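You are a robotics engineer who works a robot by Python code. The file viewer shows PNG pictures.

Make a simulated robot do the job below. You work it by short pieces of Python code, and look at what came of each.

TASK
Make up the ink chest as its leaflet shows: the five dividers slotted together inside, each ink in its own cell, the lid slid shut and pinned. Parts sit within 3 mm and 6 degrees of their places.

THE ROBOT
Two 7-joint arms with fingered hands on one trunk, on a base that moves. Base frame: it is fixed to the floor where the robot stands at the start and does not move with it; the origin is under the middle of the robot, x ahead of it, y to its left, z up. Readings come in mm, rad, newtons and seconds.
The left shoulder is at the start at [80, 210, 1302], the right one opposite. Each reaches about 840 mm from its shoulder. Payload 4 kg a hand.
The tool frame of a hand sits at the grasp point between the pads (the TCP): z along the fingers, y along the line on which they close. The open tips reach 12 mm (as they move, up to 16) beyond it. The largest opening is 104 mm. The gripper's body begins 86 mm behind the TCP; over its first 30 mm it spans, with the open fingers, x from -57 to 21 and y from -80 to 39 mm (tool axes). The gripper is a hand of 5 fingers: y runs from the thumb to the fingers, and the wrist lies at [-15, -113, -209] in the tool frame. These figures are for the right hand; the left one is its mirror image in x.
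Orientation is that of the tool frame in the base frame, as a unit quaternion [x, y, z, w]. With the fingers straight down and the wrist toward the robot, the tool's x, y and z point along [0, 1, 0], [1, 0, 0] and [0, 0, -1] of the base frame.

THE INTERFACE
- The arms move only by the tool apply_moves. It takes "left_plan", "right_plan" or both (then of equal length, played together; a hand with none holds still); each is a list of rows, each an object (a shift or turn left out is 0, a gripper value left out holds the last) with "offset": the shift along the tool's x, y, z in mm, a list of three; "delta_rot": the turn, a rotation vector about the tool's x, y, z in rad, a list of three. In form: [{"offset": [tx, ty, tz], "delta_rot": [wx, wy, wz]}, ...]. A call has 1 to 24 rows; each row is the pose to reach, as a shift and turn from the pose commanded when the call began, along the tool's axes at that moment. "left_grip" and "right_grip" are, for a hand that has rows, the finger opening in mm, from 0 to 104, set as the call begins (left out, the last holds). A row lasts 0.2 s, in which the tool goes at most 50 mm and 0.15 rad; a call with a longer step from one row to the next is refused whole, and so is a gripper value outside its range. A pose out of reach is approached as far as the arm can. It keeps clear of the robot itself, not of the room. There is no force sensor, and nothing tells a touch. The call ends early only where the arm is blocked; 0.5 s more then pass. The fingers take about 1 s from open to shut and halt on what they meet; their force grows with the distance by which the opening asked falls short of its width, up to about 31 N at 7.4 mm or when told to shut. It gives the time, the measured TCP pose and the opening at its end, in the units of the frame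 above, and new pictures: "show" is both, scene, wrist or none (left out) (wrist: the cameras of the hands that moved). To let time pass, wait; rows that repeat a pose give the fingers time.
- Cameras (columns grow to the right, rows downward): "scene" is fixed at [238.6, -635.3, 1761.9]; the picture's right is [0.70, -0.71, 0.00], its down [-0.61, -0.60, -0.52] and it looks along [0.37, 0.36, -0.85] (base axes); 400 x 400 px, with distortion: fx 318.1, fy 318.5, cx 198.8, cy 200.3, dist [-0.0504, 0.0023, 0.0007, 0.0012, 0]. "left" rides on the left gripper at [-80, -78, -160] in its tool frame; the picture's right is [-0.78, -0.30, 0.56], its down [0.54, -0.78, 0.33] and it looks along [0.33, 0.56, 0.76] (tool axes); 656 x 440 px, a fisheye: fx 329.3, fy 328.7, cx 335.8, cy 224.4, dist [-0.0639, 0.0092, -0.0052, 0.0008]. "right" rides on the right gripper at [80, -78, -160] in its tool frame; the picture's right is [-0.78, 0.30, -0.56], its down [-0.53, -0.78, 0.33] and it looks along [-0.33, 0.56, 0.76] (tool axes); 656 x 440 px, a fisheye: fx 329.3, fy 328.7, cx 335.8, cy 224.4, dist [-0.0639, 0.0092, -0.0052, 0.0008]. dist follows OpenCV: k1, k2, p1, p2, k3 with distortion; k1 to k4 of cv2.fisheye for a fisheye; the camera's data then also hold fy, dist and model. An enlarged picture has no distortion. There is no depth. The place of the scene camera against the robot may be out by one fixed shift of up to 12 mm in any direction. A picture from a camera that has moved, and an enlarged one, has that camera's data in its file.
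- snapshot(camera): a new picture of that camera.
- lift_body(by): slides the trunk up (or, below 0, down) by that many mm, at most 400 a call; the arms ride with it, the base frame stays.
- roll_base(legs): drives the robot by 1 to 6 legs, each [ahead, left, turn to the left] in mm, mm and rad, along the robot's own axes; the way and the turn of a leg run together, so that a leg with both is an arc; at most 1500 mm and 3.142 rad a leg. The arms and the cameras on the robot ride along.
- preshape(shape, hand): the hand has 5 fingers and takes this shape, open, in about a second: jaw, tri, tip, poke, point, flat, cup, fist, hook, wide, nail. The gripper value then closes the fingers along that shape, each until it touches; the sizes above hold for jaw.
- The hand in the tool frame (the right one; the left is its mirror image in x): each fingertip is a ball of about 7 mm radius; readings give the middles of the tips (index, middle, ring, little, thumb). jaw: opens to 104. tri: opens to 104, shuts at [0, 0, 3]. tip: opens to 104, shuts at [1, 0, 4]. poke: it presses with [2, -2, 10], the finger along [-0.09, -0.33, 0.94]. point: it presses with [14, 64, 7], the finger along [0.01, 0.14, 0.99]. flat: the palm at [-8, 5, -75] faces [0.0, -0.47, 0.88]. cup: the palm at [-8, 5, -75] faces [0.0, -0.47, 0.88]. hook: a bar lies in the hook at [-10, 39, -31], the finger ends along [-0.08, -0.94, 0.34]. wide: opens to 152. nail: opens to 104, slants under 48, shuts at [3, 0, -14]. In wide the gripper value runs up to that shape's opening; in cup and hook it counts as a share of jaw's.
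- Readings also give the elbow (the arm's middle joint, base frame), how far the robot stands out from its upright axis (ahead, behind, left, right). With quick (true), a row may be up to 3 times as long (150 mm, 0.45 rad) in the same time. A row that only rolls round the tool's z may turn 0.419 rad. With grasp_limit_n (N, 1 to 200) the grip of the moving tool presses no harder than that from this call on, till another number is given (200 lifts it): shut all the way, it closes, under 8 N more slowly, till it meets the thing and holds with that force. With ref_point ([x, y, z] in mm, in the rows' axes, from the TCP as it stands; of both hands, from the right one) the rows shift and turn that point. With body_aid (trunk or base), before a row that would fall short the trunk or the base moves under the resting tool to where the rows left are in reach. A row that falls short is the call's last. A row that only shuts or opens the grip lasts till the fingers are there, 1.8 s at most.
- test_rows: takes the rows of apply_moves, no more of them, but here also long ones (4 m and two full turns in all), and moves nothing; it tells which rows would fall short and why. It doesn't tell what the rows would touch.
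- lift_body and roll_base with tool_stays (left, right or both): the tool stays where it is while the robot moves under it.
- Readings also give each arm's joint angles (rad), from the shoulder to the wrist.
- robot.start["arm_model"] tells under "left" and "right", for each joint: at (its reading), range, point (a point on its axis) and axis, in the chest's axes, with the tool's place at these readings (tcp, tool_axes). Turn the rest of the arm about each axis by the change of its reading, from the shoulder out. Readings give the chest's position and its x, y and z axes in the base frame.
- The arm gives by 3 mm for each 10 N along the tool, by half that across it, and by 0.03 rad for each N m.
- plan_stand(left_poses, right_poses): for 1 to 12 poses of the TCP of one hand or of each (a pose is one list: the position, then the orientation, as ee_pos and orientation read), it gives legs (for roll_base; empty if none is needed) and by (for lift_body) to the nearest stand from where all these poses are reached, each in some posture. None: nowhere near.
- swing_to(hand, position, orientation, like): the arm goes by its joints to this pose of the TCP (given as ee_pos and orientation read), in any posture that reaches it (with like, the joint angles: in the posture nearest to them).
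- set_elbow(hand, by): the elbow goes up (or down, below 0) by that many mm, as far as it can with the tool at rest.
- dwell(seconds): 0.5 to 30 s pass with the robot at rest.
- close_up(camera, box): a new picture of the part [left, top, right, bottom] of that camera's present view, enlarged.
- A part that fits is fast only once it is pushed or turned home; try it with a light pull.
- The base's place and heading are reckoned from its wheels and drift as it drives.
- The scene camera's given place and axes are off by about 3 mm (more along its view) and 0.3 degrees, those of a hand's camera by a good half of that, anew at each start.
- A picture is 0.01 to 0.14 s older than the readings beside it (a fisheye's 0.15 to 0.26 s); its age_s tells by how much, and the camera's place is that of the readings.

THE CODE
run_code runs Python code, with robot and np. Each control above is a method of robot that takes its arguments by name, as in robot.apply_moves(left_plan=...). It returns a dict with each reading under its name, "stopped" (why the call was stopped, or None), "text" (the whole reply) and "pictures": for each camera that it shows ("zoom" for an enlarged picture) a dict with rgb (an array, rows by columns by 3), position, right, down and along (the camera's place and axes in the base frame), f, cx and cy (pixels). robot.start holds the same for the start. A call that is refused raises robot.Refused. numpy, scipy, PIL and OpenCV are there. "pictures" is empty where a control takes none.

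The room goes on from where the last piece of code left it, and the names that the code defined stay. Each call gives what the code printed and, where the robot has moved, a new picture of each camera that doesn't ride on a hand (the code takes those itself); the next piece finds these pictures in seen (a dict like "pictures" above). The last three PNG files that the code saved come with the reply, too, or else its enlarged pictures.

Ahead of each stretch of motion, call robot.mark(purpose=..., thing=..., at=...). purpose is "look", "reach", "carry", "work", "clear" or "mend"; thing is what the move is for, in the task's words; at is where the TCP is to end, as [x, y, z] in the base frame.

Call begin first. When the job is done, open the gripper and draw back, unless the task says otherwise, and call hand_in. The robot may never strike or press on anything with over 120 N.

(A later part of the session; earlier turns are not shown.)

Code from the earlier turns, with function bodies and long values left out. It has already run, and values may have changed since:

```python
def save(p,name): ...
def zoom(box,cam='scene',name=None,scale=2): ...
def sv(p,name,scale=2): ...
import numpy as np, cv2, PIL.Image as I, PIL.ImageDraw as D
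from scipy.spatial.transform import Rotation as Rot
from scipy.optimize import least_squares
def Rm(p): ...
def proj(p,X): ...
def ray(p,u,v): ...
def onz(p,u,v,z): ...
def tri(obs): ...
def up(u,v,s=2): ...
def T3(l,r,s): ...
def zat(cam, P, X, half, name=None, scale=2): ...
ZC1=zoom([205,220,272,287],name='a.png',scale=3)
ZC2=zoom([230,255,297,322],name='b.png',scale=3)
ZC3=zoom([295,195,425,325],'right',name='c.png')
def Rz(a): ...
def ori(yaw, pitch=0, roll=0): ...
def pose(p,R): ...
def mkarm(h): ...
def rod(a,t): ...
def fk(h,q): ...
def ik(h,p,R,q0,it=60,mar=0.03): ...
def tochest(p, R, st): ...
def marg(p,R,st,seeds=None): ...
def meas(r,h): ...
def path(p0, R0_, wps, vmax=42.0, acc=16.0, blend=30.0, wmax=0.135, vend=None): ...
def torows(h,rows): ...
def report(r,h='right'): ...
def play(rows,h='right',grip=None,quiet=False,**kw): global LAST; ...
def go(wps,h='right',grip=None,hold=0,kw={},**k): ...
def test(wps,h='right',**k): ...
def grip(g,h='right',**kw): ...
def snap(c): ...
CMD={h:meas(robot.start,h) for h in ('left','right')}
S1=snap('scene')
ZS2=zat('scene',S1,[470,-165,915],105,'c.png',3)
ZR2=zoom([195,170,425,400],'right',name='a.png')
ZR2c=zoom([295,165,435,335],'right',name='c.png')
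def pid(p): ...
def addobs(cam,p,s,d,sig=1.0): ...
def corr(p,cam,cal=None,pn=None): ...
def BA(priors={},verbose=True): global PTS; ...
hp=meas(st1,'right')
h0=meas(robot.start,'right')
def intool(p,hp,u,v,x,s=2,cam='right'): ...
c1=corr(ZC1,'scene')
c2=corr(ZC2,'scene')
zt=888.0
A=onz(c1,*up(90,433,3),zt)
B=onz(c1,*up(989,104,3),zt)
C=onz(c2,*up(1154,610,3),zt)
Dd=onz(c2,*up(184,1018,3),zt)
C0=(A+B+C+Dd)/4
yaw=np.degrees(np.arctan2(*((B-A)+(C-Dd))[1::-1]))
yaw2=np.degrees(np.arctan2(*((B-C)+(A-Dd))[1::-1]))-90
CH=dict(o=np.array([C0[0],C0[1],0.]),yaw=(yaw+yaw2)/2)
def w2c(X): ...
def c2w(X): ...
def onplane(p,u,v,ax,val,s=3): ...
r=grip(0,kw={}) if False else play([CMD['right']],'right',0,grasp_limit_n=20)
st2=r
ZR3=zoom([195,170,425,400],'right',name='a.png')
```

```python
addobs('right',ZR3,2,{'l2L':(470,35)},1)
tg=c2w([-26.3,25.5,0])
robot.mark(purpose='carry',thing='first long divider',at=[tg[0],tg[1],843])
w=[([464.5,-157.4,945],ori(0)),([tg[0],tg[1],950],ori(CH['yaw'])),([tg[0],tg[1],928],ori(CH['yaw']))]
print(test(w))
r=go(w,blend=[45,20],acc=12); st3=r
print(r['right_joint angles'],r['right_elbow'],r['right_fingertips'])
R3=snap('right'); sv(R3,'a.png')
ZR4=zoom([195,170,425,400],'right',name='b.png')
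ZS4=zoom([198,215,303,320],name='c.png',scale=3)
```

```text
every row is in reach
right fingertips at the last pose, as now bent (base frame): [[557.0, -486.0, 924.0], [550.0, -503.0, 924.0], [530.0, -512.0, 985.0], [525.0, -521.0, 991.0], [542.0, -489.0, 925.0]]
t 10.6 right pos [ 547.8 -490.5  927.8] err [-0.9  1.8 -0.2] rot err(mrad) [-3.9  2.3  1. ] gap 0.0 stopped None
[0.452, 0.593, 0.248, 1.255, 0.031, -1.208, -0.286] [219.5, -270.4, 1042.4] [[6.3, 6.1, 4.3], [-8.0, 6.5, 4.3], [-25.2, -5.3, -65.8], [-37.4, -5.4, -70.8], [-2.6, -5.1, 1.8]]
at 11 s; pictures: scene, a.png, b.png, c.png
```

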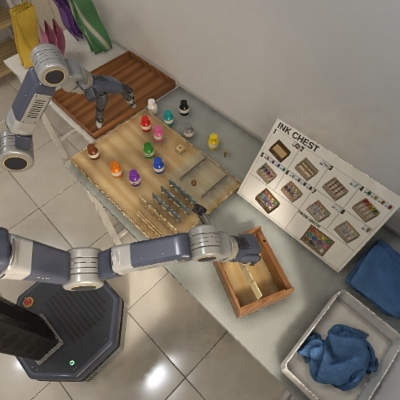

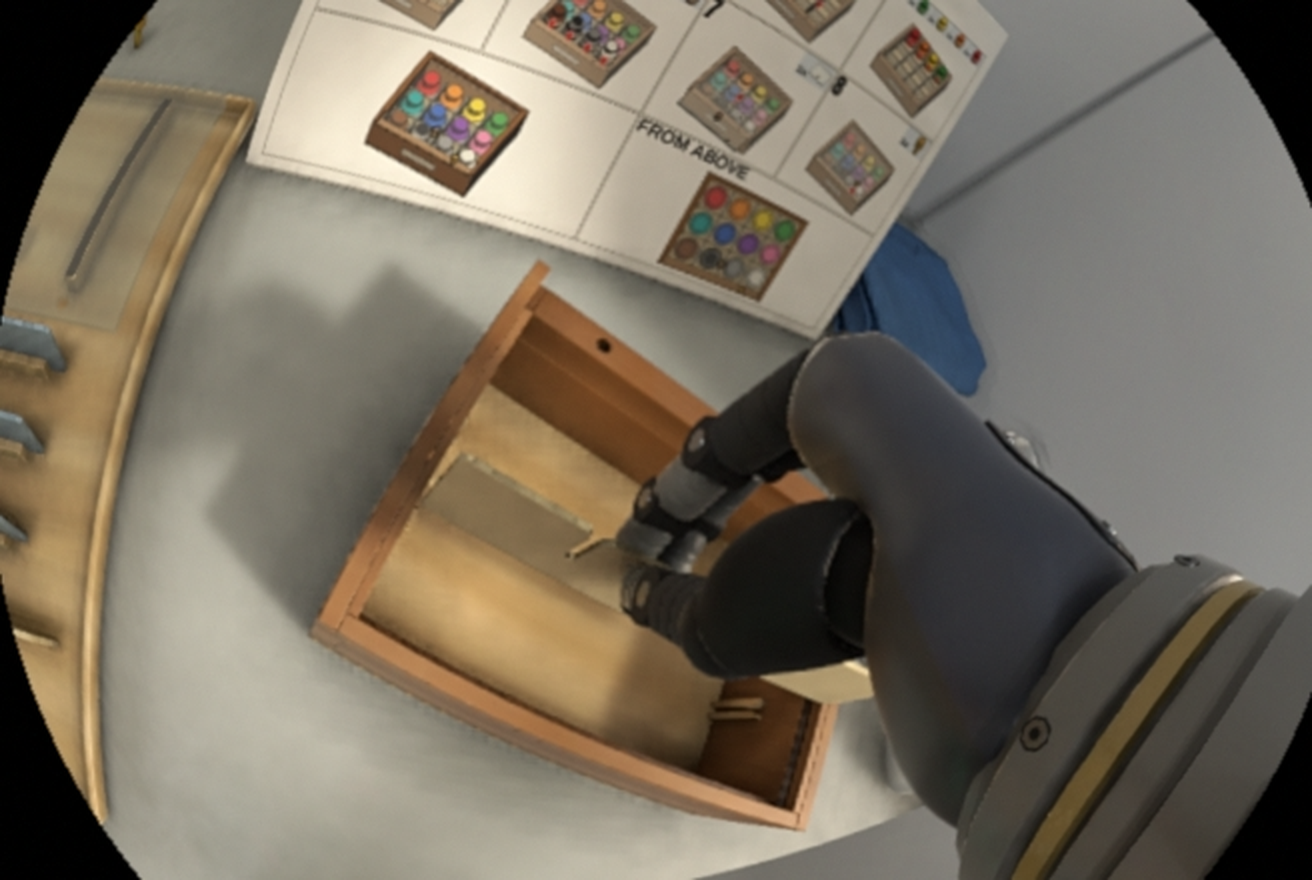

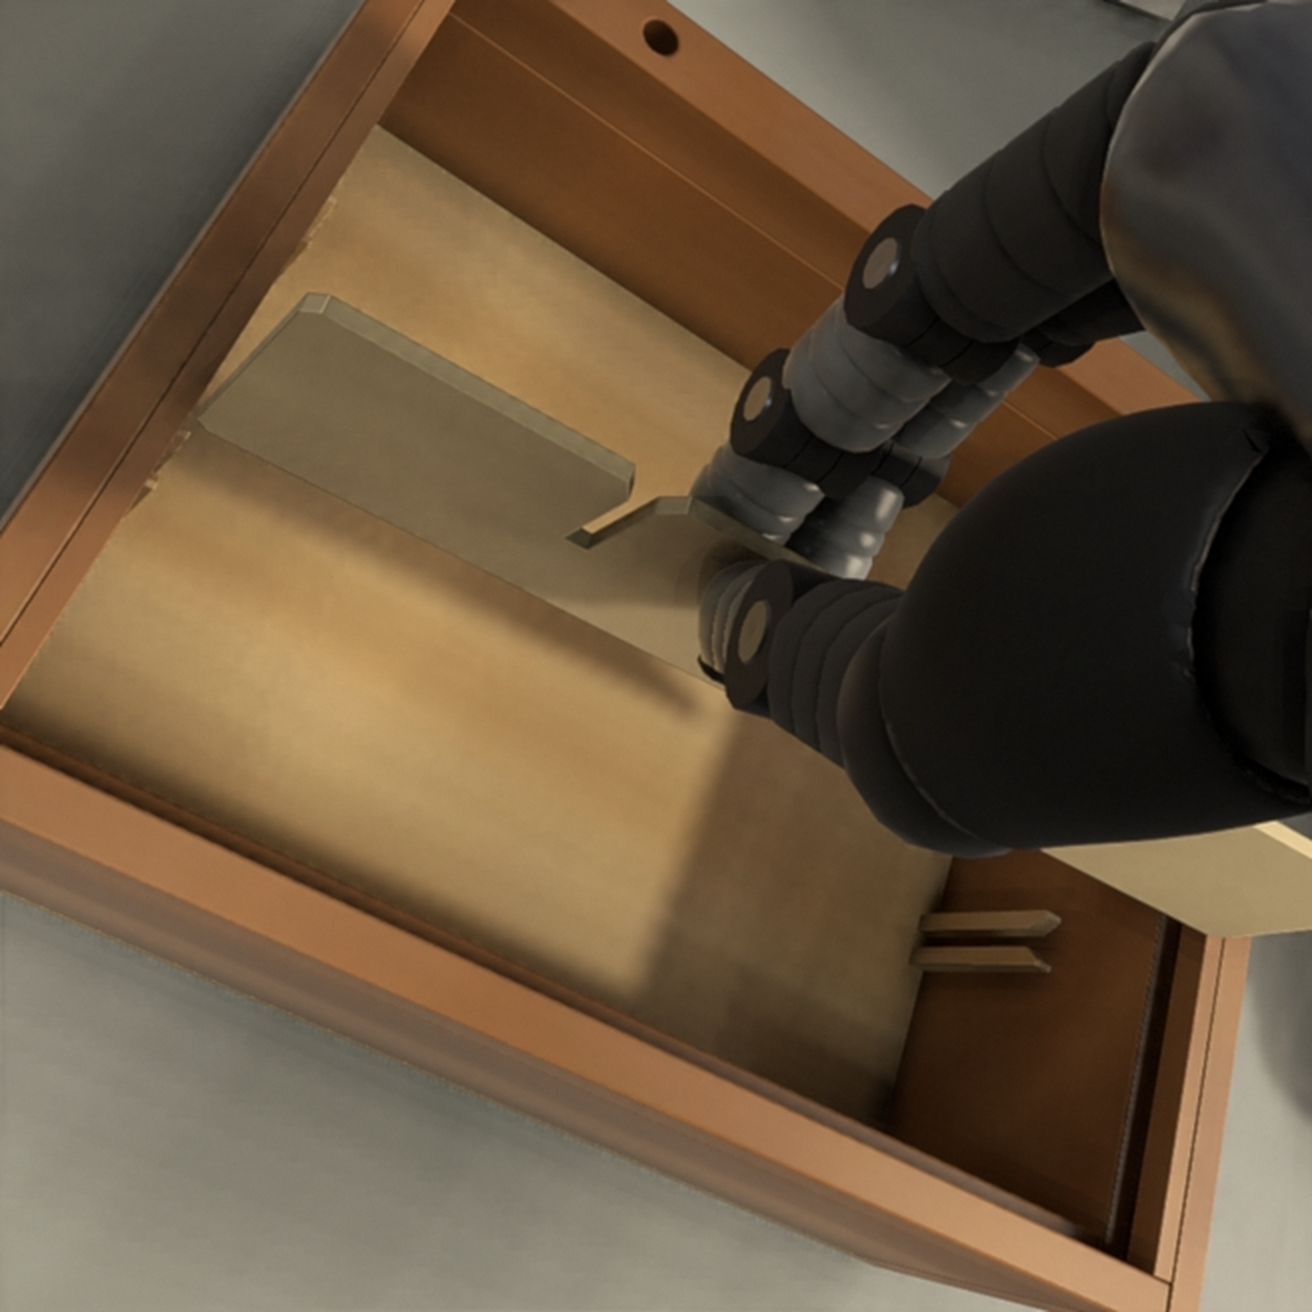

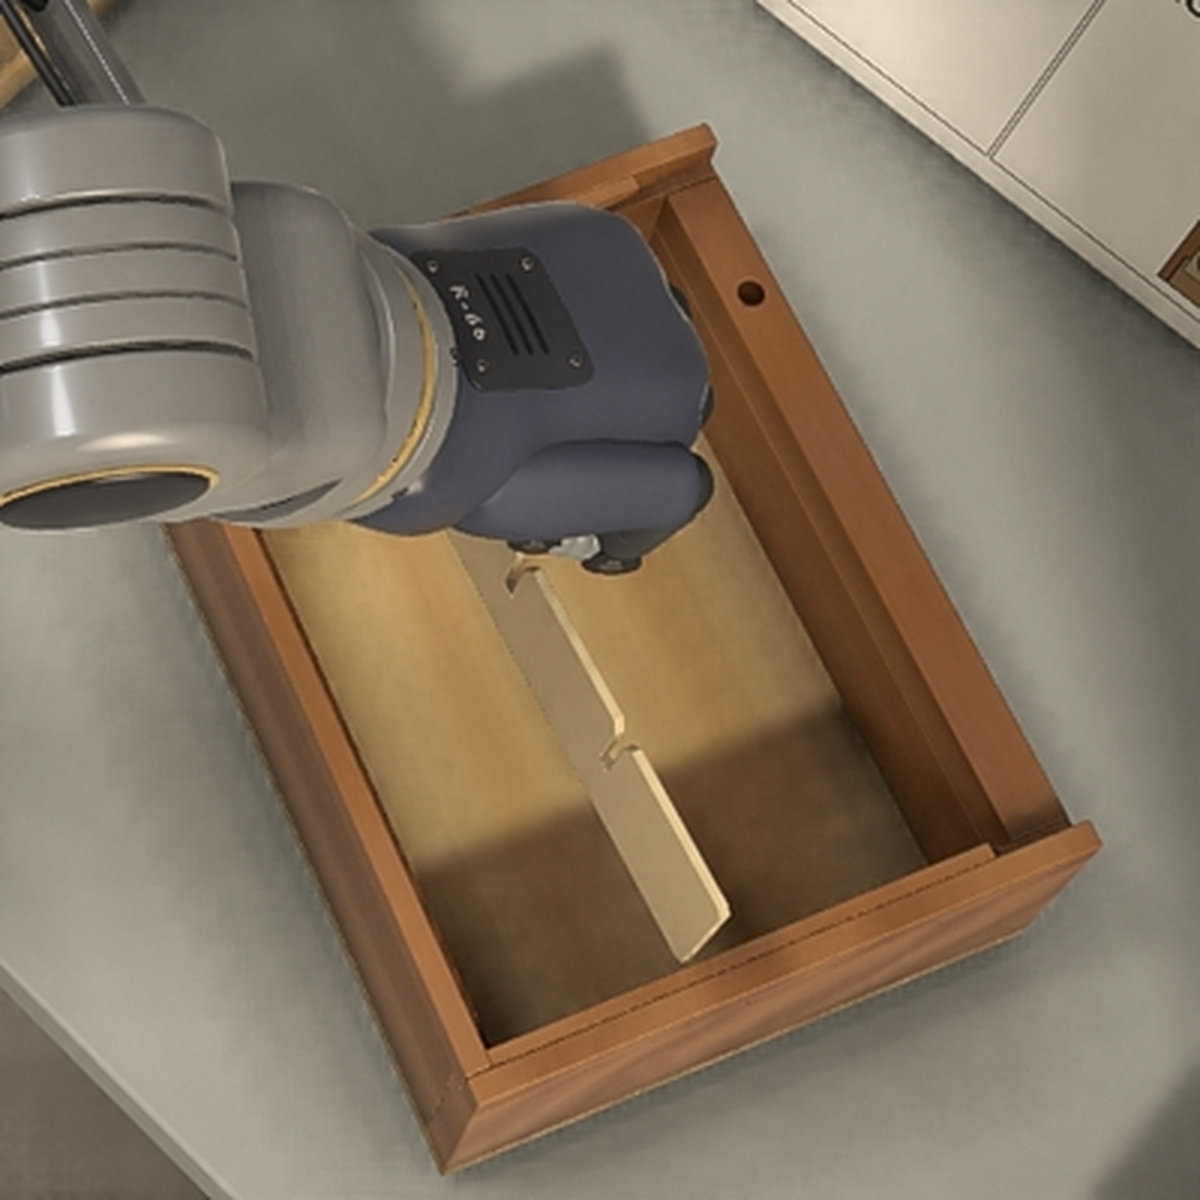

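```python
ZR5=zoom([145,115,365,335],'right',name='a.png')
ZR6=zoom([335,305,455,425],'right',name='b.png')
ZS5=zoom([225,250,292,317],name='c.png',scale=3)
```

```text
at 11 s; pictures: a.png, b.png, c.png
```

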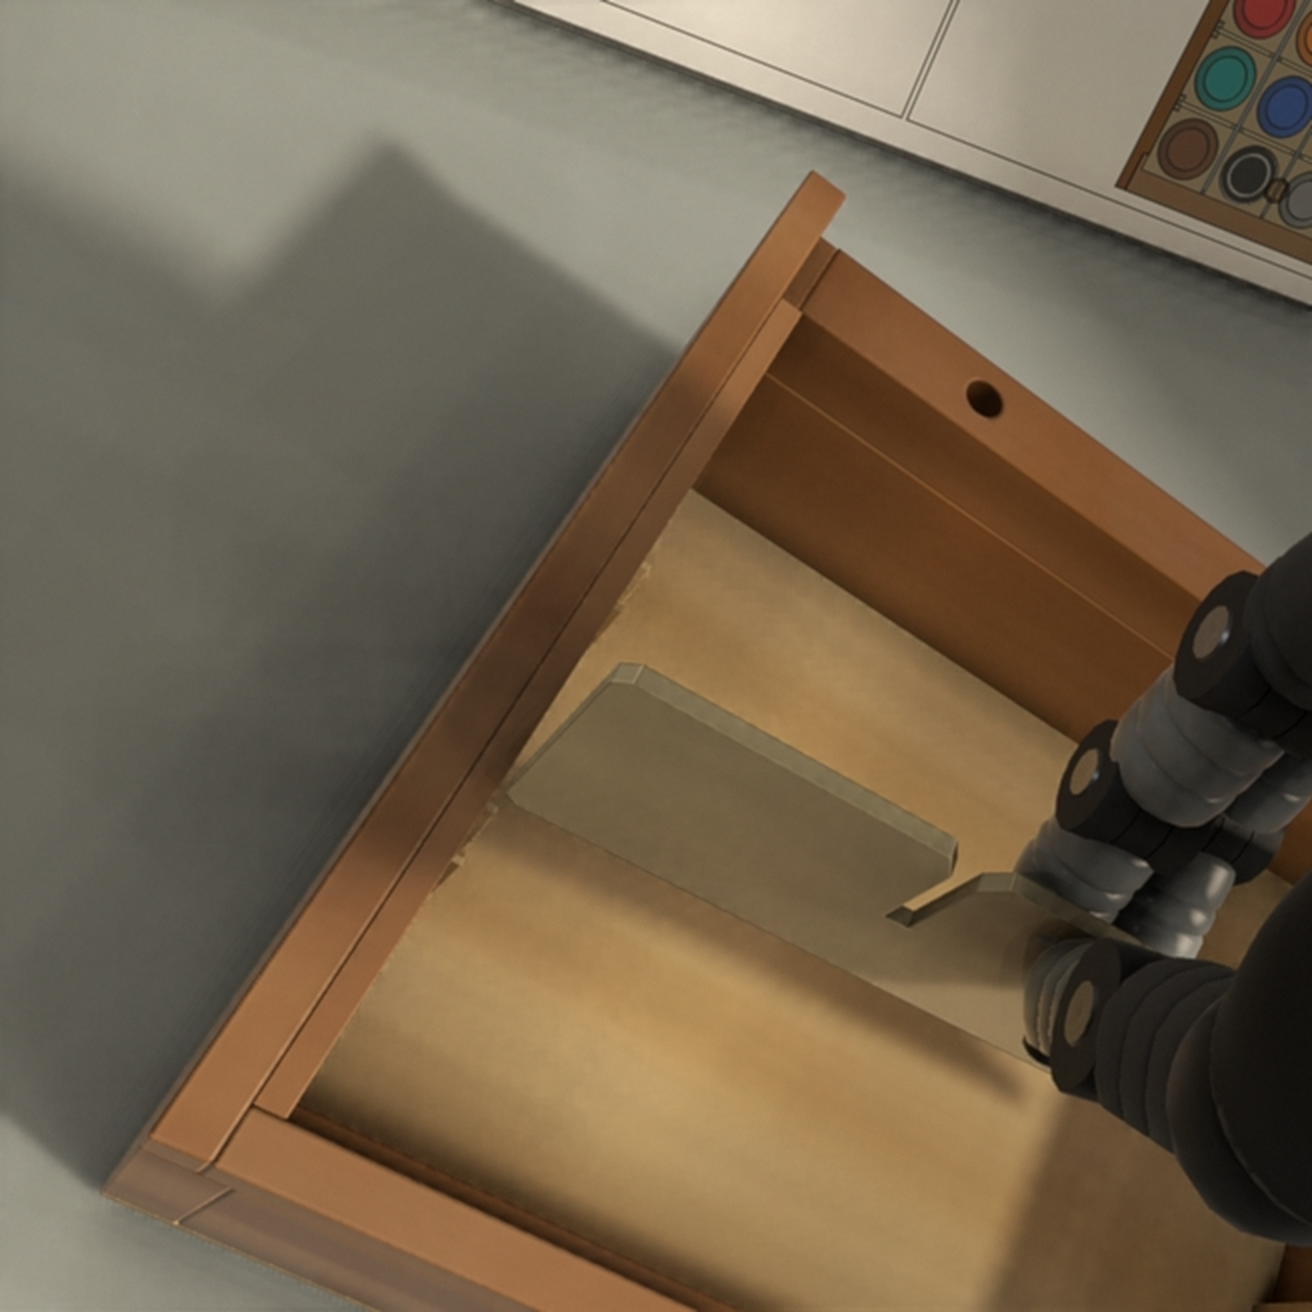

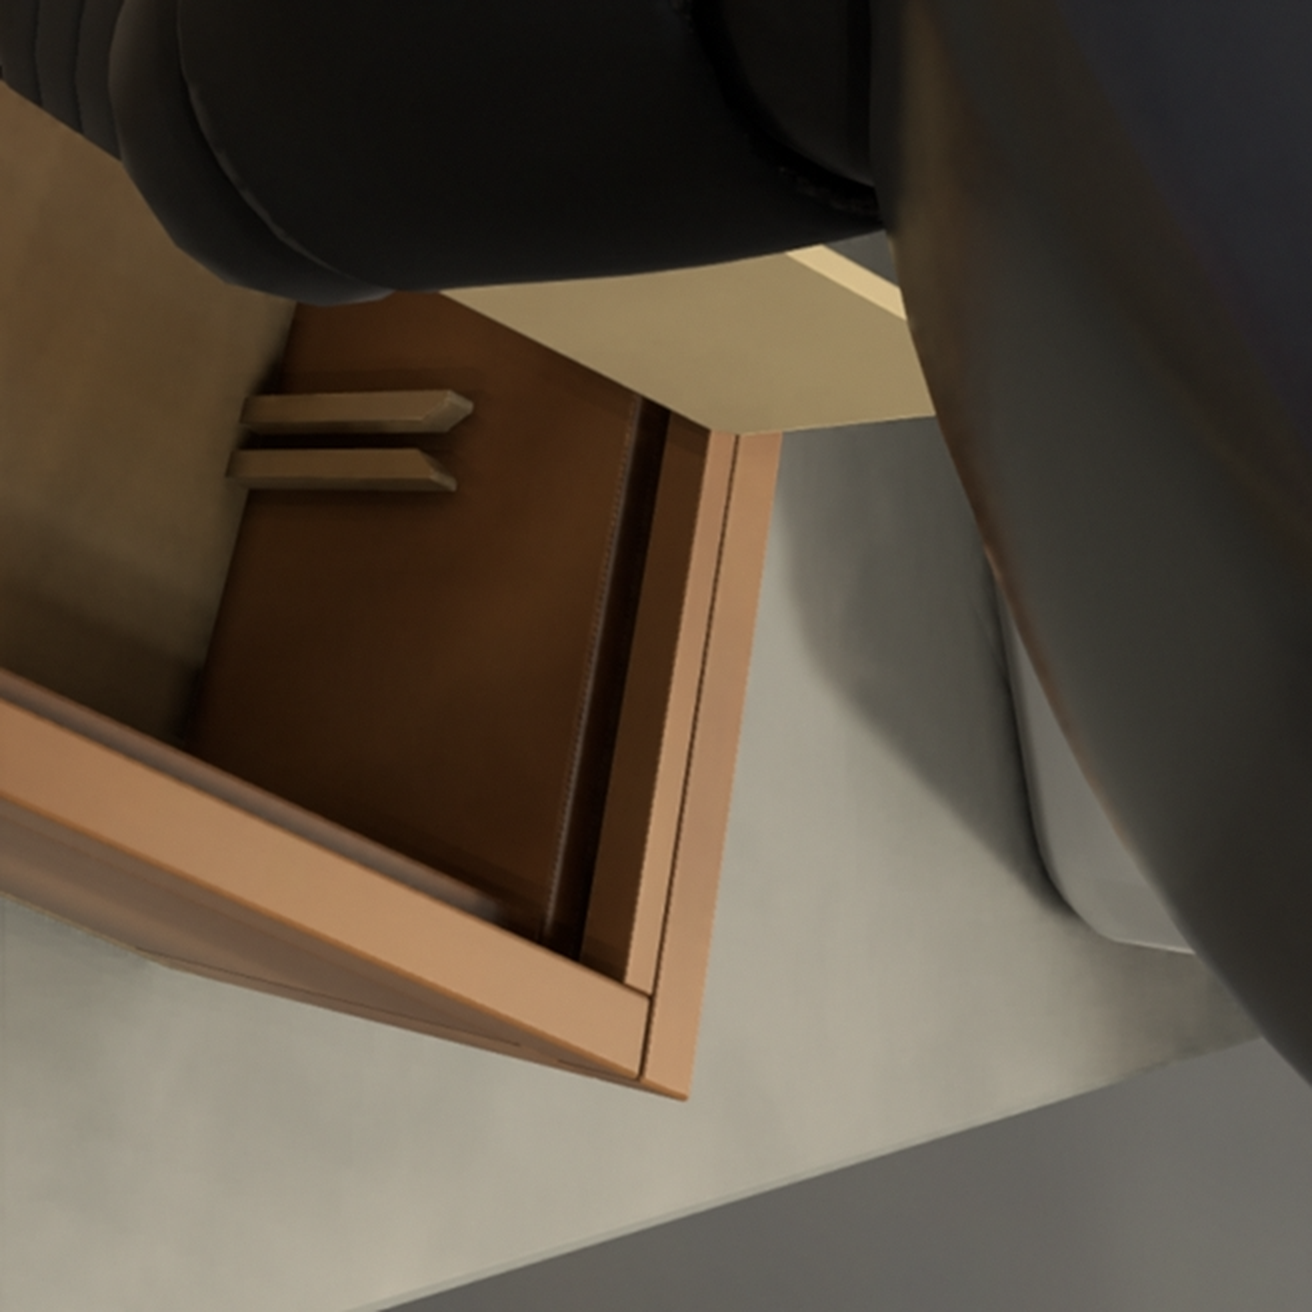

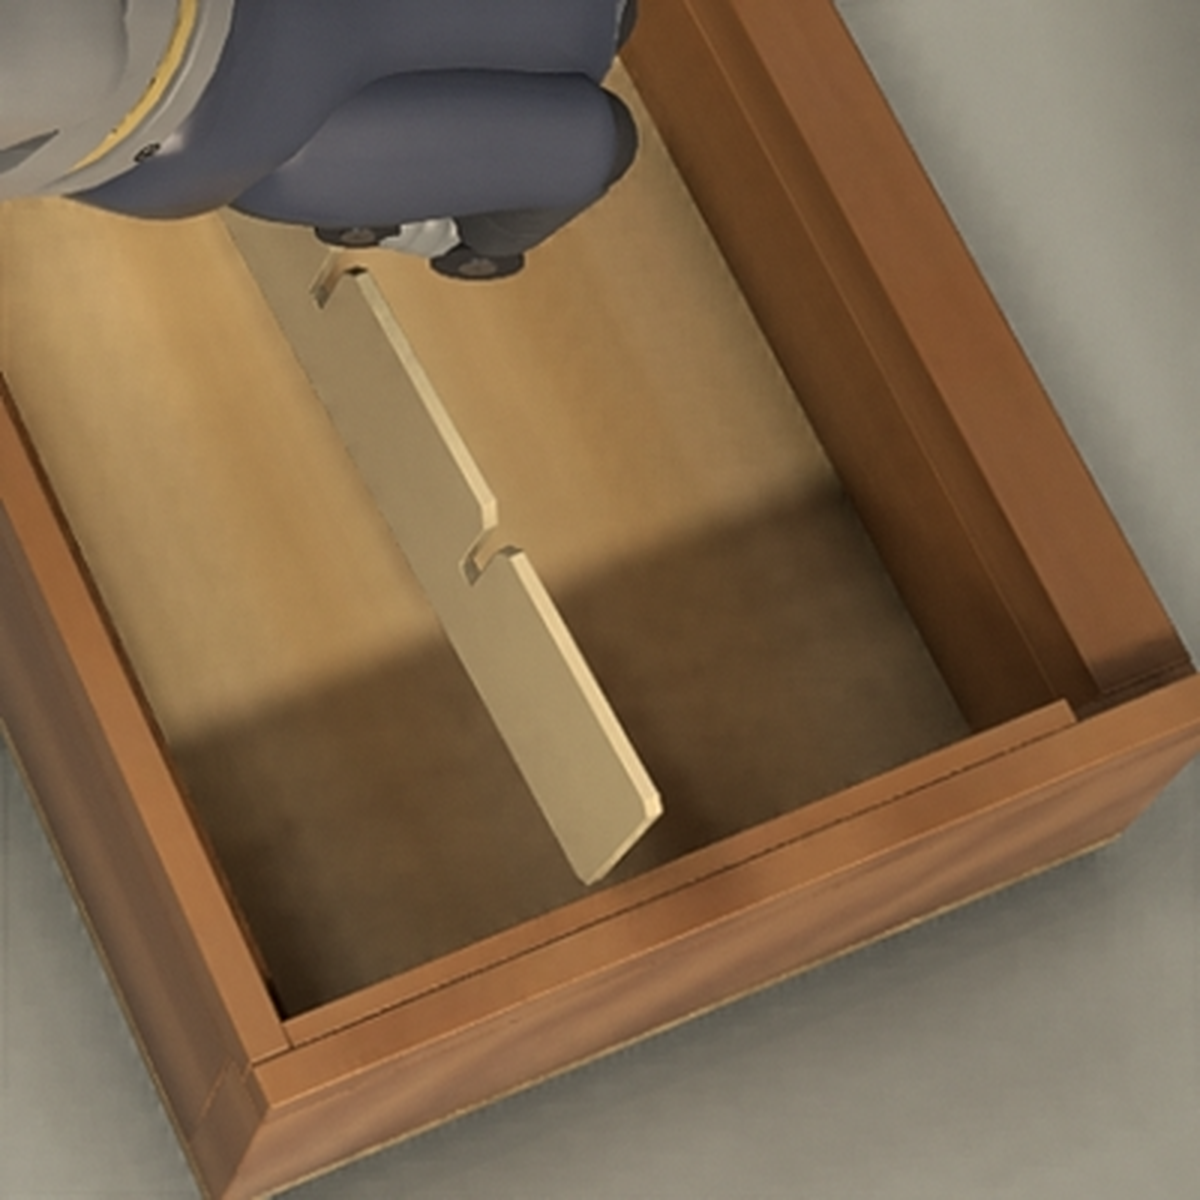

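```python
addobs('right',ZR5,2,{'At':(152,1138),'Bt':(812,171),'Btin':(846,195),'lipL':(801,314),'pinhole':(985,398),'Ab':(102,1191),'frontL':(838,251)},1)
addobs('right',ZR6,2,{'Dt':(688,1100),'lipRb':(625,983)},1.3)
addobs('scene',ZC1,3,{'Bt':(989,104),'Btin':(1005,136),'lipL':(883,207),'pinhole':(1058,373),'frontL':(1005,189)},.6)
addobs('scene',ZC2,3,{'Dt':(184,1018),'lipRb':(197,931)},.6)
pri={'lev':lambda P:np.array([P['At'][2]-P['Bt'][2],P['At'][2]-P['Dt'][2],P['b1L'][2]-P['b1R'][2],P['b3L'][2]-P['b3R'][2],P['l1L'][2]-P['l1R'][2],P['l1L'][2]-P['b3L'][2]])/0.3}
BA(pri);
for k in ('At','Bt','Btin','Dt','lipL','lipRb','pinhole','frontL','Ab'): print(k,w2c(PTS[k]))
def onx(p,u,v,x,s=2,cam='right'):
    q=corr(p,cam); d=ray(q,*up(u,v,s)); return q['position']+d*(x-q['position'][0])/d[0]
xf=PTS['l1L'][0]-1.5
for nm,uv in [('endtop',(288,303)),('topstart',(311,302)),('botL',(211,385)),('n1bl',(556,528)),('n1br',(579,539)),('n1tr',(663,518)),('n1tl',(606,478)),('n3tr',(1220,849)),('n3br',(1110,851)),('botR',(1222,962))]:
    print(nm,onx(ZR3,*uv,xf)-[0,-181.2,0])
print('far top',onx(ZR3,319,286,xf+3)-[0,-181.2,0])
```

```text
cal [ 1.2  1.3  0.3  3.8  3.7 -0.8] [ 0.3 -0.9  3.7  0.2 -1.5  0.7]
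pose noise [array([-0.4,  0.1,  1.2,  0.1,  0.1,  0.5]), array([-0.7,  0.3, -0.1, -0.2, -0.6, -0.1]), array([ 0.5,  0.1, -0.2, -0. ,  0.2, -0.4])]
Ab [ 530.6 -398.7  803.3] [0.3 0.3 0.3]
At [ 530.6 -398.8  885.9] [0.2 0.  0.1]
Bt [ 683.2 -466.8  885.8] [0.3 0.2]
Btin [ 680.5 -472.6  885.8] [0. 0.]
Dt [ 444.9 -590.7  886. ] [0.1 0.1]
b1L [ 545.5 -114.1  845.4] [0.4 0.1 0.4 0.3 0.1]
b1R [ 545.6 -251.5  845.4] [0.3 0.6]
b2L [ 584.9 -114.2  846.1] [0.1 0.2 0.4 0.2]
b2R [ 586.3 -251.2  843.8] [0. 0.]
b3L [ 625.3 -114.4  845.6] [0.4 0.1 0.2 0.3]
b3R [ 625.7 -250.9  845.5] [0.4 0.8]
blue [641.1 -37.2 866.8] [0.1 0.2 0.1]
frontL [ 678.7 -476.7  873.5] [0. 0.]
hole [759.1 -27.7 828. ] [0.2 0.1 0. ]
knob [ 677.6 -182.1  842. ] [0.2 0.9 0.2]
l1L [464.8 -89.8 845.5] [0.4 0.7 0.2]
l1R [ 465.  -275.1  845.5] [0.2 0.6 0.1]
l2L [505.1 -90.  844.6] [0.3 0.6 0.1 0.1]
l2R [ 504.5 -275.2  845.7] [0.2 0.4]
lipL [ 655.7 -466.1  885. ] [0. 0.]
lipRb [ 455.7 -583.7  886.4] [0.1 0.1]
pinhole [ 657.7 -504.9  874.1] [0.1 0.1]
pintop [ 862.9 -165.5  835.2] [0.1 0.5 0.4]
purple [544.5 -16.5 866.4] [0.  0.1]
yellow [867.4 -97.9 860.8] [0.1 0.2]
At [-81.  103.4 885.9]
Bt [ 86.  103.8 885.8]
Btin [ 85.9  97.3 885.8]
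Dt [ -80.8 -106.7  886. ]
lipL [ 60.7  93.1 885. ]
lipRb [-73.8 -96.  886.4]
pinhole [ 78.4  58.6 874.1]
frontL [ 85.9  92.8 873.5]
Ab [-81.1 103.5 803.3]
endtop [463.3  92.3 841.4]
topstart [463.3  90.5 844.7]
botL [463.3  92.5 808.9]
n1bl [463.3  48.4 824.8]
n1br [463.3  45.3 825.5]
n1tr [463.3  42.7 843.7]
n1tl [463.3  51.8 845. ]
n3tr [463.3 -52.6 844.7]
n3br [463.3 -50.8 824.5]
botR [463.3 -93.4 807.8]
far top [466.3  90.5 842.8]
at 11 s; pictures: none, as the robot has not moved
```

```python
src6='''
def fitpose(obs,p0,R0_,prior=None):
    # obs: (cam,pic,scale,model pt,u,v); pose of the model in the world
    O=[(corr(p,c),np.array(m,float),*up(u,v,s)) for c,p,s,m,u,v in obs]; Dr=np.array([ray(q,u,v) for q,m,u,v in O]); Pc=np.array([q['position'] for q,m,u,v in O]); M=np.array([m for q,m,u,v in O])
    def res(x,det=False):
        W=(Rot.from_rotvec(x[3:]/100)*R0_).apply(M)+p0+x[:3]; e=np.cross(W-Pc,Dr)
        if det: return np.linalg.norm(e,axis=1)
        return np.r_[e.ravel()/0.3, x/(prior if prior is not None else 1e3)]
    s=least_squares(res,np.zeros(6),loss='soft_l1',f_scale=2.); print('res',res(s.x,True))
    return p0+s.x[:3],Rot.from_rotvec(s.x[3:]/100)*R0_
def overlay(p,cam,segs,name,scale=2,col=(0,255,0)):
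    q=corr(p,cam); im=I.fromarray(p['rgb']); im=im.resize((im.width*scale,im.height*scale),I.LANCZOS); d=D.Draw(im)
    for k,sg in enumerate(segs):
        c=col
        if isinstance(sg,tuple): sg,c=sg
        sg=np.asarray(sg,float); sg=np.concatenate([np.linspace(sg[i],sg[i+1],6) for i in range(len(sg)-1)])
        uv=(proj(q,sg)+.5)*scale-.5; d.line([tuple(x) for x in uv],fill=c,width=1)
    im.save(name)
def inch(p,R): return w2c(p),(Rz(-CH['yaw'])*R).as_rotvec(degrees=True)
def longmodel():
    o=[(92.8,1),(92.8,34),(90.8,36)]
    for c in (47.5,0,-47.5): o+=[(c+4.7,36),(c+1.8,32),(c+1.8,18),(c-1.8,18),(c-1.8,32),(c-4.7,36)]
    o+=[(-90.8,36),(-92.8,34),(-92.8,1),(-91.8,0),(91.8,0),(92.8,1)]
    return [np.array([(t,a,h) for a,h in o]) for t in (-1.5,1.5)]
'''
open('h.py','a').write(src6); exec(src6)
Pm=PTS
a=np.degrees(np.arctan2(*(Pm['Bt']-Pm['At'])[1::-1])); b=np.degrees(np.arctan2(*(Pm['At']-Pm['Dt'])[1::-1]))-90; print(a,b)
CH['yaw']=(a+b)/2; CH['o']=np.r_[((Pm['Bt']+Pm['Dt'])/2)[:2],0]; ZT=885.9
for k in ('At','Bt','Btin','Dt','lipL','lipRb','pinhole','frontL','Ab'): print(k,w2c(PTS[k]))
c1=corr(ZC1,'scene'); c2=corr(ZC2,'scene'); q6=corr(ZR6,'right')
print('guide tops L',[onplane(c1,*uv,1,93.5) for uv in [(390,471),(437,454),(640,379),(688,362)]])
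print('guide tops R',[onplane(q6,*uv,1,-93.5,2) for uv in [(472,407),(456,487)]], 'slot',[onplane(q6,*uv,1,-89,2) for uv in [(420,430),(415,451),(243,426),(232,452)]])
print('floor',onplane(c1,869,374,0,67.3),onplane(corr(ZR5,'right'),693,489,0,67.3,2))
print('groove',[onplane(q6,*uv,1,-93.8,2) for uv in [(590,700),(621,700),(659,700)]])
ob=[('right',ZR5,2,m,*uv) for m,uv in [((-1.5,92.8,34),(611,682)),((-1.5,90.8,36),(634,683)),((1.5,90.8,36),(641,664)),((-1.5,92.5,.5),(508,797)),((-1.5,49.3,18),(886,915)),((-1.5,45.7,18),(911,925)),((-1.5,42.8,36),(1012,891)),((-1.5,52.2,36),(948,856))]]
ob+=[('scene',ZS5,3,m,*uv) for m,uv in [((-1.5,-90.8,36),(643,800)),((1.5,-90.8,36),(658,794)),((-1.5,-92.4,.5),(586,882)),((-1.5,-52.2,36),(509,560)),((-1.5,-42.8,36),(481,505)),((-1.5,-4.7,36),(355,276)),((-1.5,-49.3,18),(470,585)),((-1.5,-45.7,18),(461,567))]]
ob+=[('right',ZR6,2,(-1.5,-92.4,.5),722,435)]
pd,Rd=fitpose(ob,c2w([-26,0,895]),Rz(CH['yaw'])); print(inch(pd,Rd))
print([w2c(pd+Rd.apply(m)) for m in [(0,92.8,0),(0,-92.8,0),(0,92.8,36),(0,-92.8,36)]])
sg=[pd+Rd.apply(m) for m in longmodel()]
overlay(ZR4,'right',sg,'a.png'); overlay(ZS5,'scene',sg,'b.png',3)
```

```text
-23.99506602351365 -24.065607978735343
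At [-83.4 105.  885.9]
Bt [ 83.6 105.1 885.8]
Btin [ 83.5  98.7 885.8]
Dt [ -83.6 -105.1  886. ]
lipL [ 58.3  94.5 885. ]
lipRb [-76.6 -94.4 886.4]
pinhole [ 75.9  59.9 874.1]
frontL [ 83.5  94.2 873.5]
Ab [-83.5 105.1 803.3]
guide tops L [array([-31.2,  93.5, 850.3]), array([-22.3,  93.5, 850.1]), array([ 16.5,  93.5, 849.9]), array([ 25.8,  93.5, 849.5])]
guide tops R [array([-22.1, -93.5, 848.9]), array([-31.4, -93.5, 849.1])] slot [array([-26.6, -89. , 846.1]), array([-29., -89., 846.]), array([-25.9, -89. , 811.7]), array([-29.1, -89. , 810.8])]
floor [ 67.3  93.4 810.4] [ 67.3  88.8 809.3]
groove [array([-52.5, -93.8, 876.1]), array([-52.2, -93.8, 880.4]), array([-51.8, -93.8, 885.6])]
res [0.7 0.8 1.1 0.8 0.2 0.2 0.6 0.8 0.6 0.6 1.2 0.3 0.1 1.2 0.4 0.9 0. ]
(array([-29.2,   0.4, 891.1]), array([0.8, 7. , 2.8]))
[array([-33.7,  93.1, 892.6]), array([-24.8, -92.3, 889.6]), array([-29.3,  92.7, 928.3]), array([-20.4, -92.7, 925.3])]
at 11 s; pictures: a.png, b.png
```

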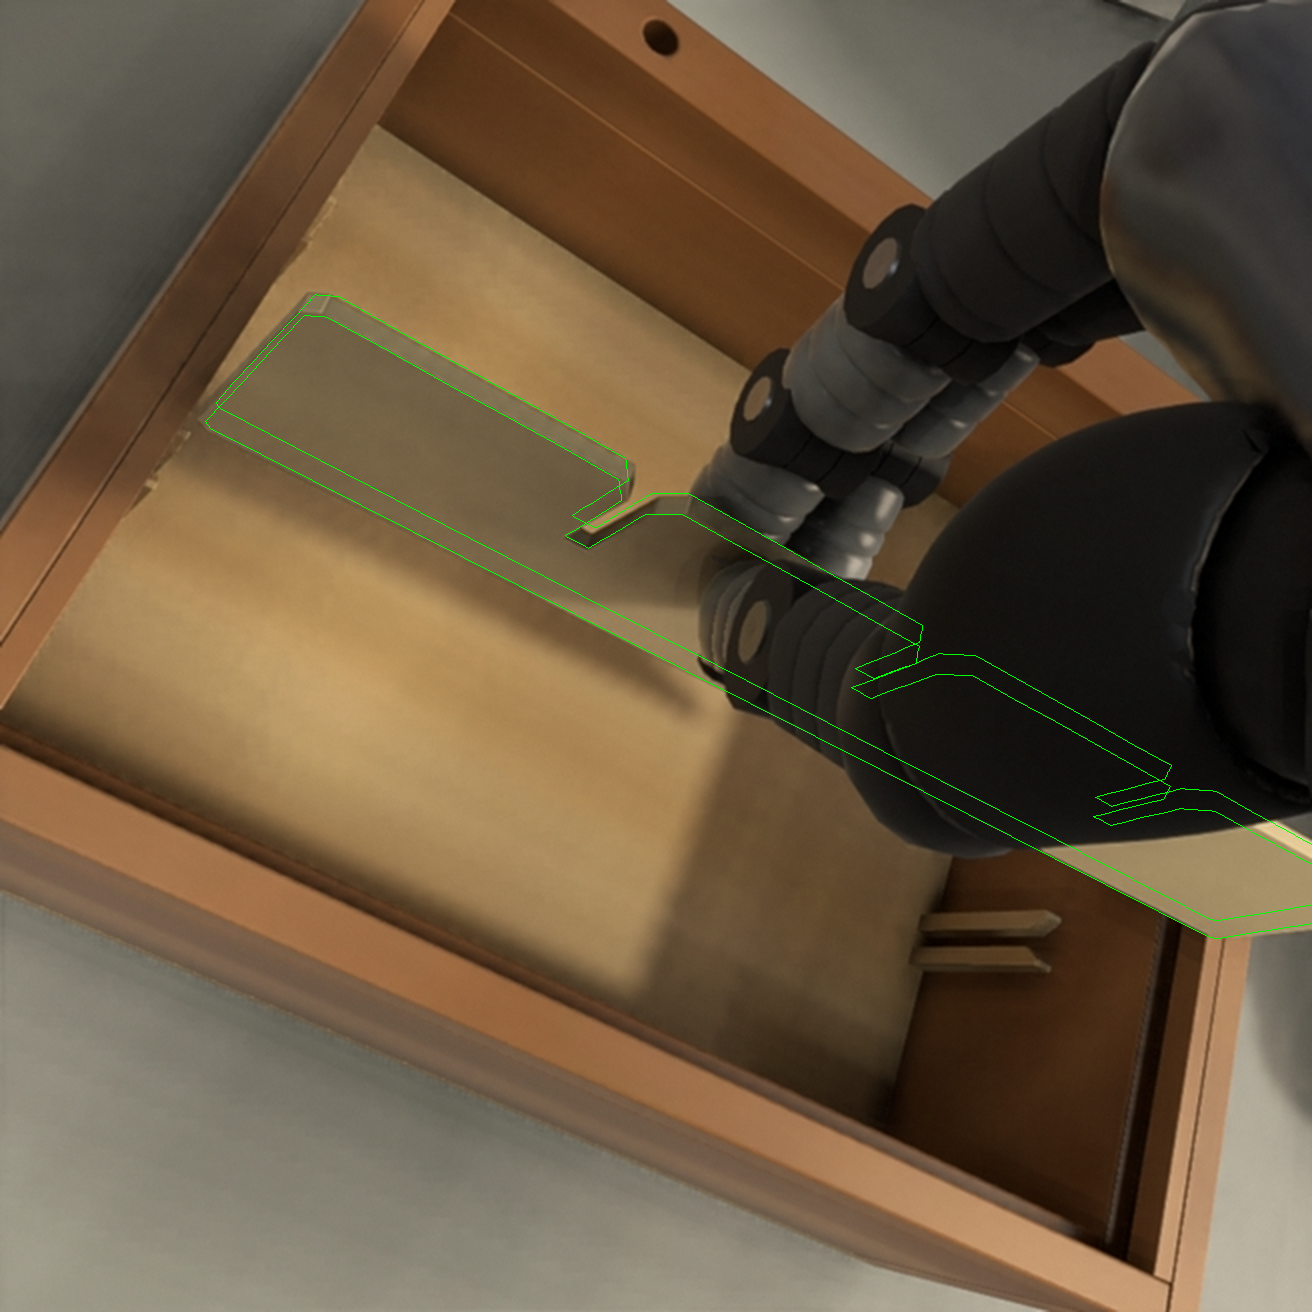

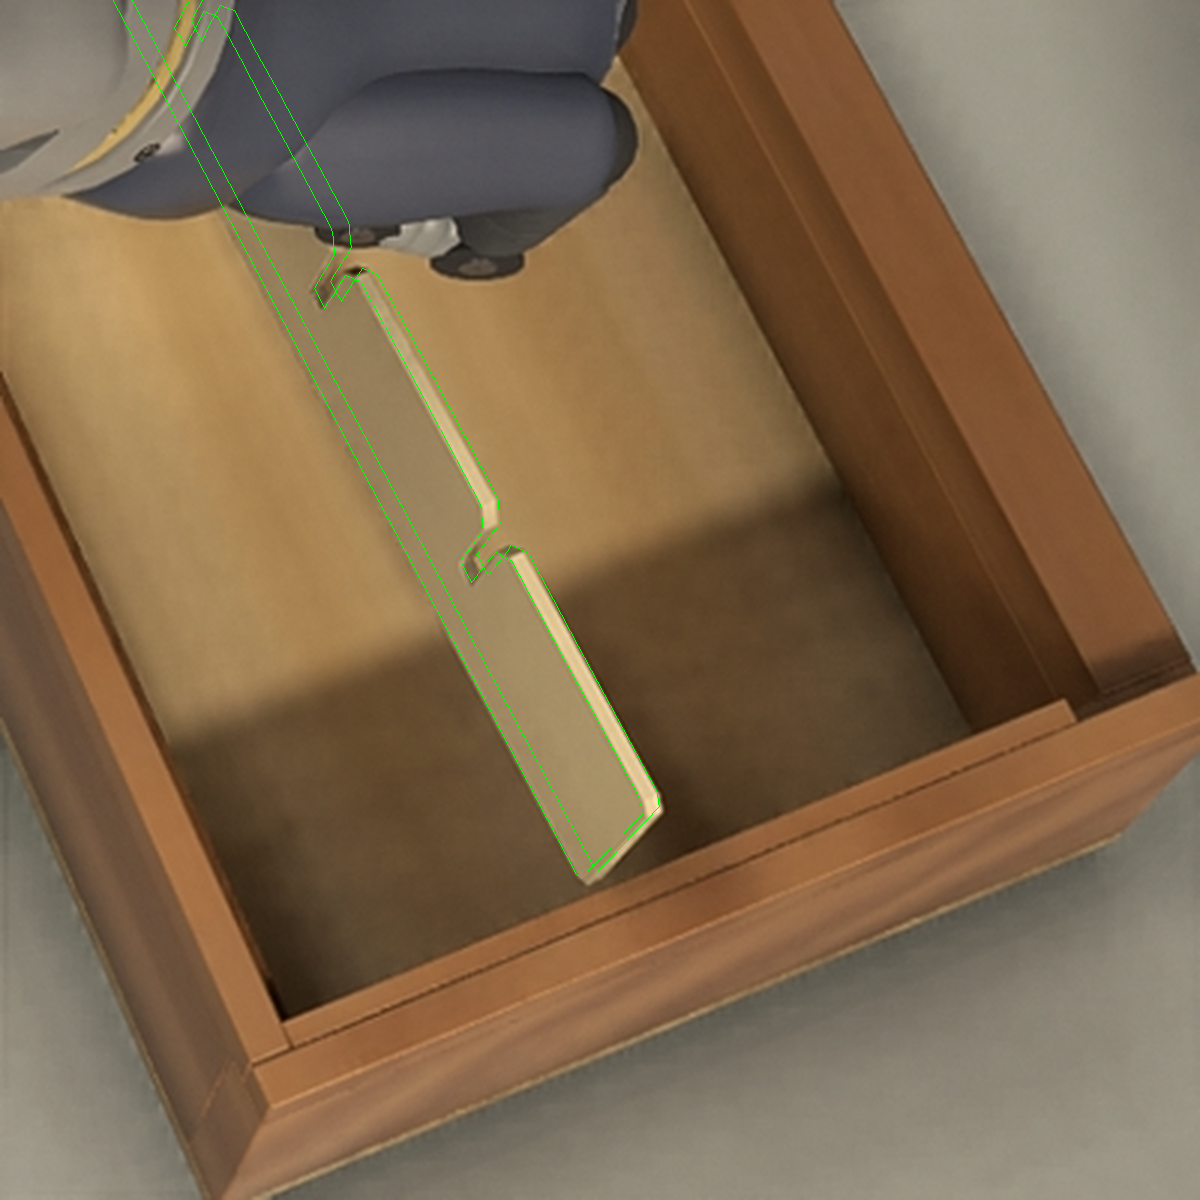

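```python
def longmodel():
    o=[(93.6,1),(93.6,34),(91.4,36)]
    for c in (47.8,0,-47.8): o+=[(c+4.7,36),(c+1.8,32),(c+1.8,18),(c-1.8,18),(c-1.8,32),(c-4.7,36)]
    o+=[(-91.4,36),(-93.6,34),(-93.6,1),(-92.6,0),(92.6,0),(93.6,1)]
    return [np.array([(t,a,h) for a,h in o]) for t in (-1.3,1.3)]
def fixm(m):
    t,a,h=m; a={92.8:93.6,90.8:91.4,92.5:93.3,92.4:93.3}.get(abs(a),abs(a)+(0.3 if abs(a)>40 else 0))*np.sign(a); return (np.sign(t)*1.3,a,h)
ob2=[(c,p,s,fixm(m),u,v) for c,p,s,m,u,v in ob]
pd,Rd=fitpose(ob2,pd,Rd); print(inch(pd,Rd))
def held(pd,Rd):
    # hand pose (commanded) in the part's frame
    return Rd.inv().apply(CMD['right'][0]-pd),Rd.inv()*CMD['right'][1]
def handfor(G,pc,rv=(0,0,0)):
    R=Rz(CH['yaw'])*Rot.from_rotvec(rv,degrees=True); return c2w(pc)+R.apply(G[0]),R*G[1]
G=held(pd,Rd); print(G[0])
for nm,P_,hp_,uv,x in [('DIP0',ZR3,meas(st2,'right'),(741,406),17.7),('PIP0',ZR3,meas(st2,'right'),(868,283),18.3),('TIP0',ZR3,meas(st2,'right'),(735,641),10),('TMCP0',ZR3,meas(st2,'right'),(962,712),0)]: print(nm,intool(P_,hp_,*uv,x))
UN=-26.8; UF=21.2
w=[handfor(G,[UN-1,0,890.5],(0,4,7)),handfor(G,[UN-1,0,876],(0,3,7)),handfor(G,[UN,0,857],(0,2,0))]
for p_,R_ in w: print(w2c(p_))
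r=go(w,vmax=14,acc=7,blend=4,wmax=0.06); st4=r
print(r['right_fingertips'])
ZR7=zoom([145,115,365,335],'right',name='a.png')
ZR8=zoom([335,285,475,425],'right',name='b.png')
ZS6=zoom([220,250,287,317],name='c.png',scale=3)
```

```text
res [0.1 0.5 0.7 0.2 0.2 0.2 0.3 0.6 0.2 0.2 0.7 0.5 0.1 0.9 0.5 0.9 0.3]
(array([-29.8,   0.8, 892.1]), array([1.4, 7. , 3.2]))
[-1.9 27.1 35.2]
DIP0 [ 17.7  10.1 -12.6]
PIP0 [ 18.3  18.9 -34.8]
TIP0 [ 10.  -17.1 -16.8]
TMCP0 [  0.  -24.3 -46.6]
[-30.5  26.8 925.8]
[-31.1  26.8 911.3]
[-27.5  27.1 892.2]
t 12.2 right pos [ 548.5 -490.6  899.5] err [-1.5  2.2  7.3] rot err(mrad) [-6.6 -9.9  0.1] gap 0.0 stopped None
[[8.8, 3.9, 3.0], [-11.0, 7.2, 2.7], [-25.2, -5.3, -65.8], [-37.4, -5.4, -70.8], [-3.3, -5.8, 3.2]]
at 12 s; pictures: scene, a.png, b.png, c.png
```

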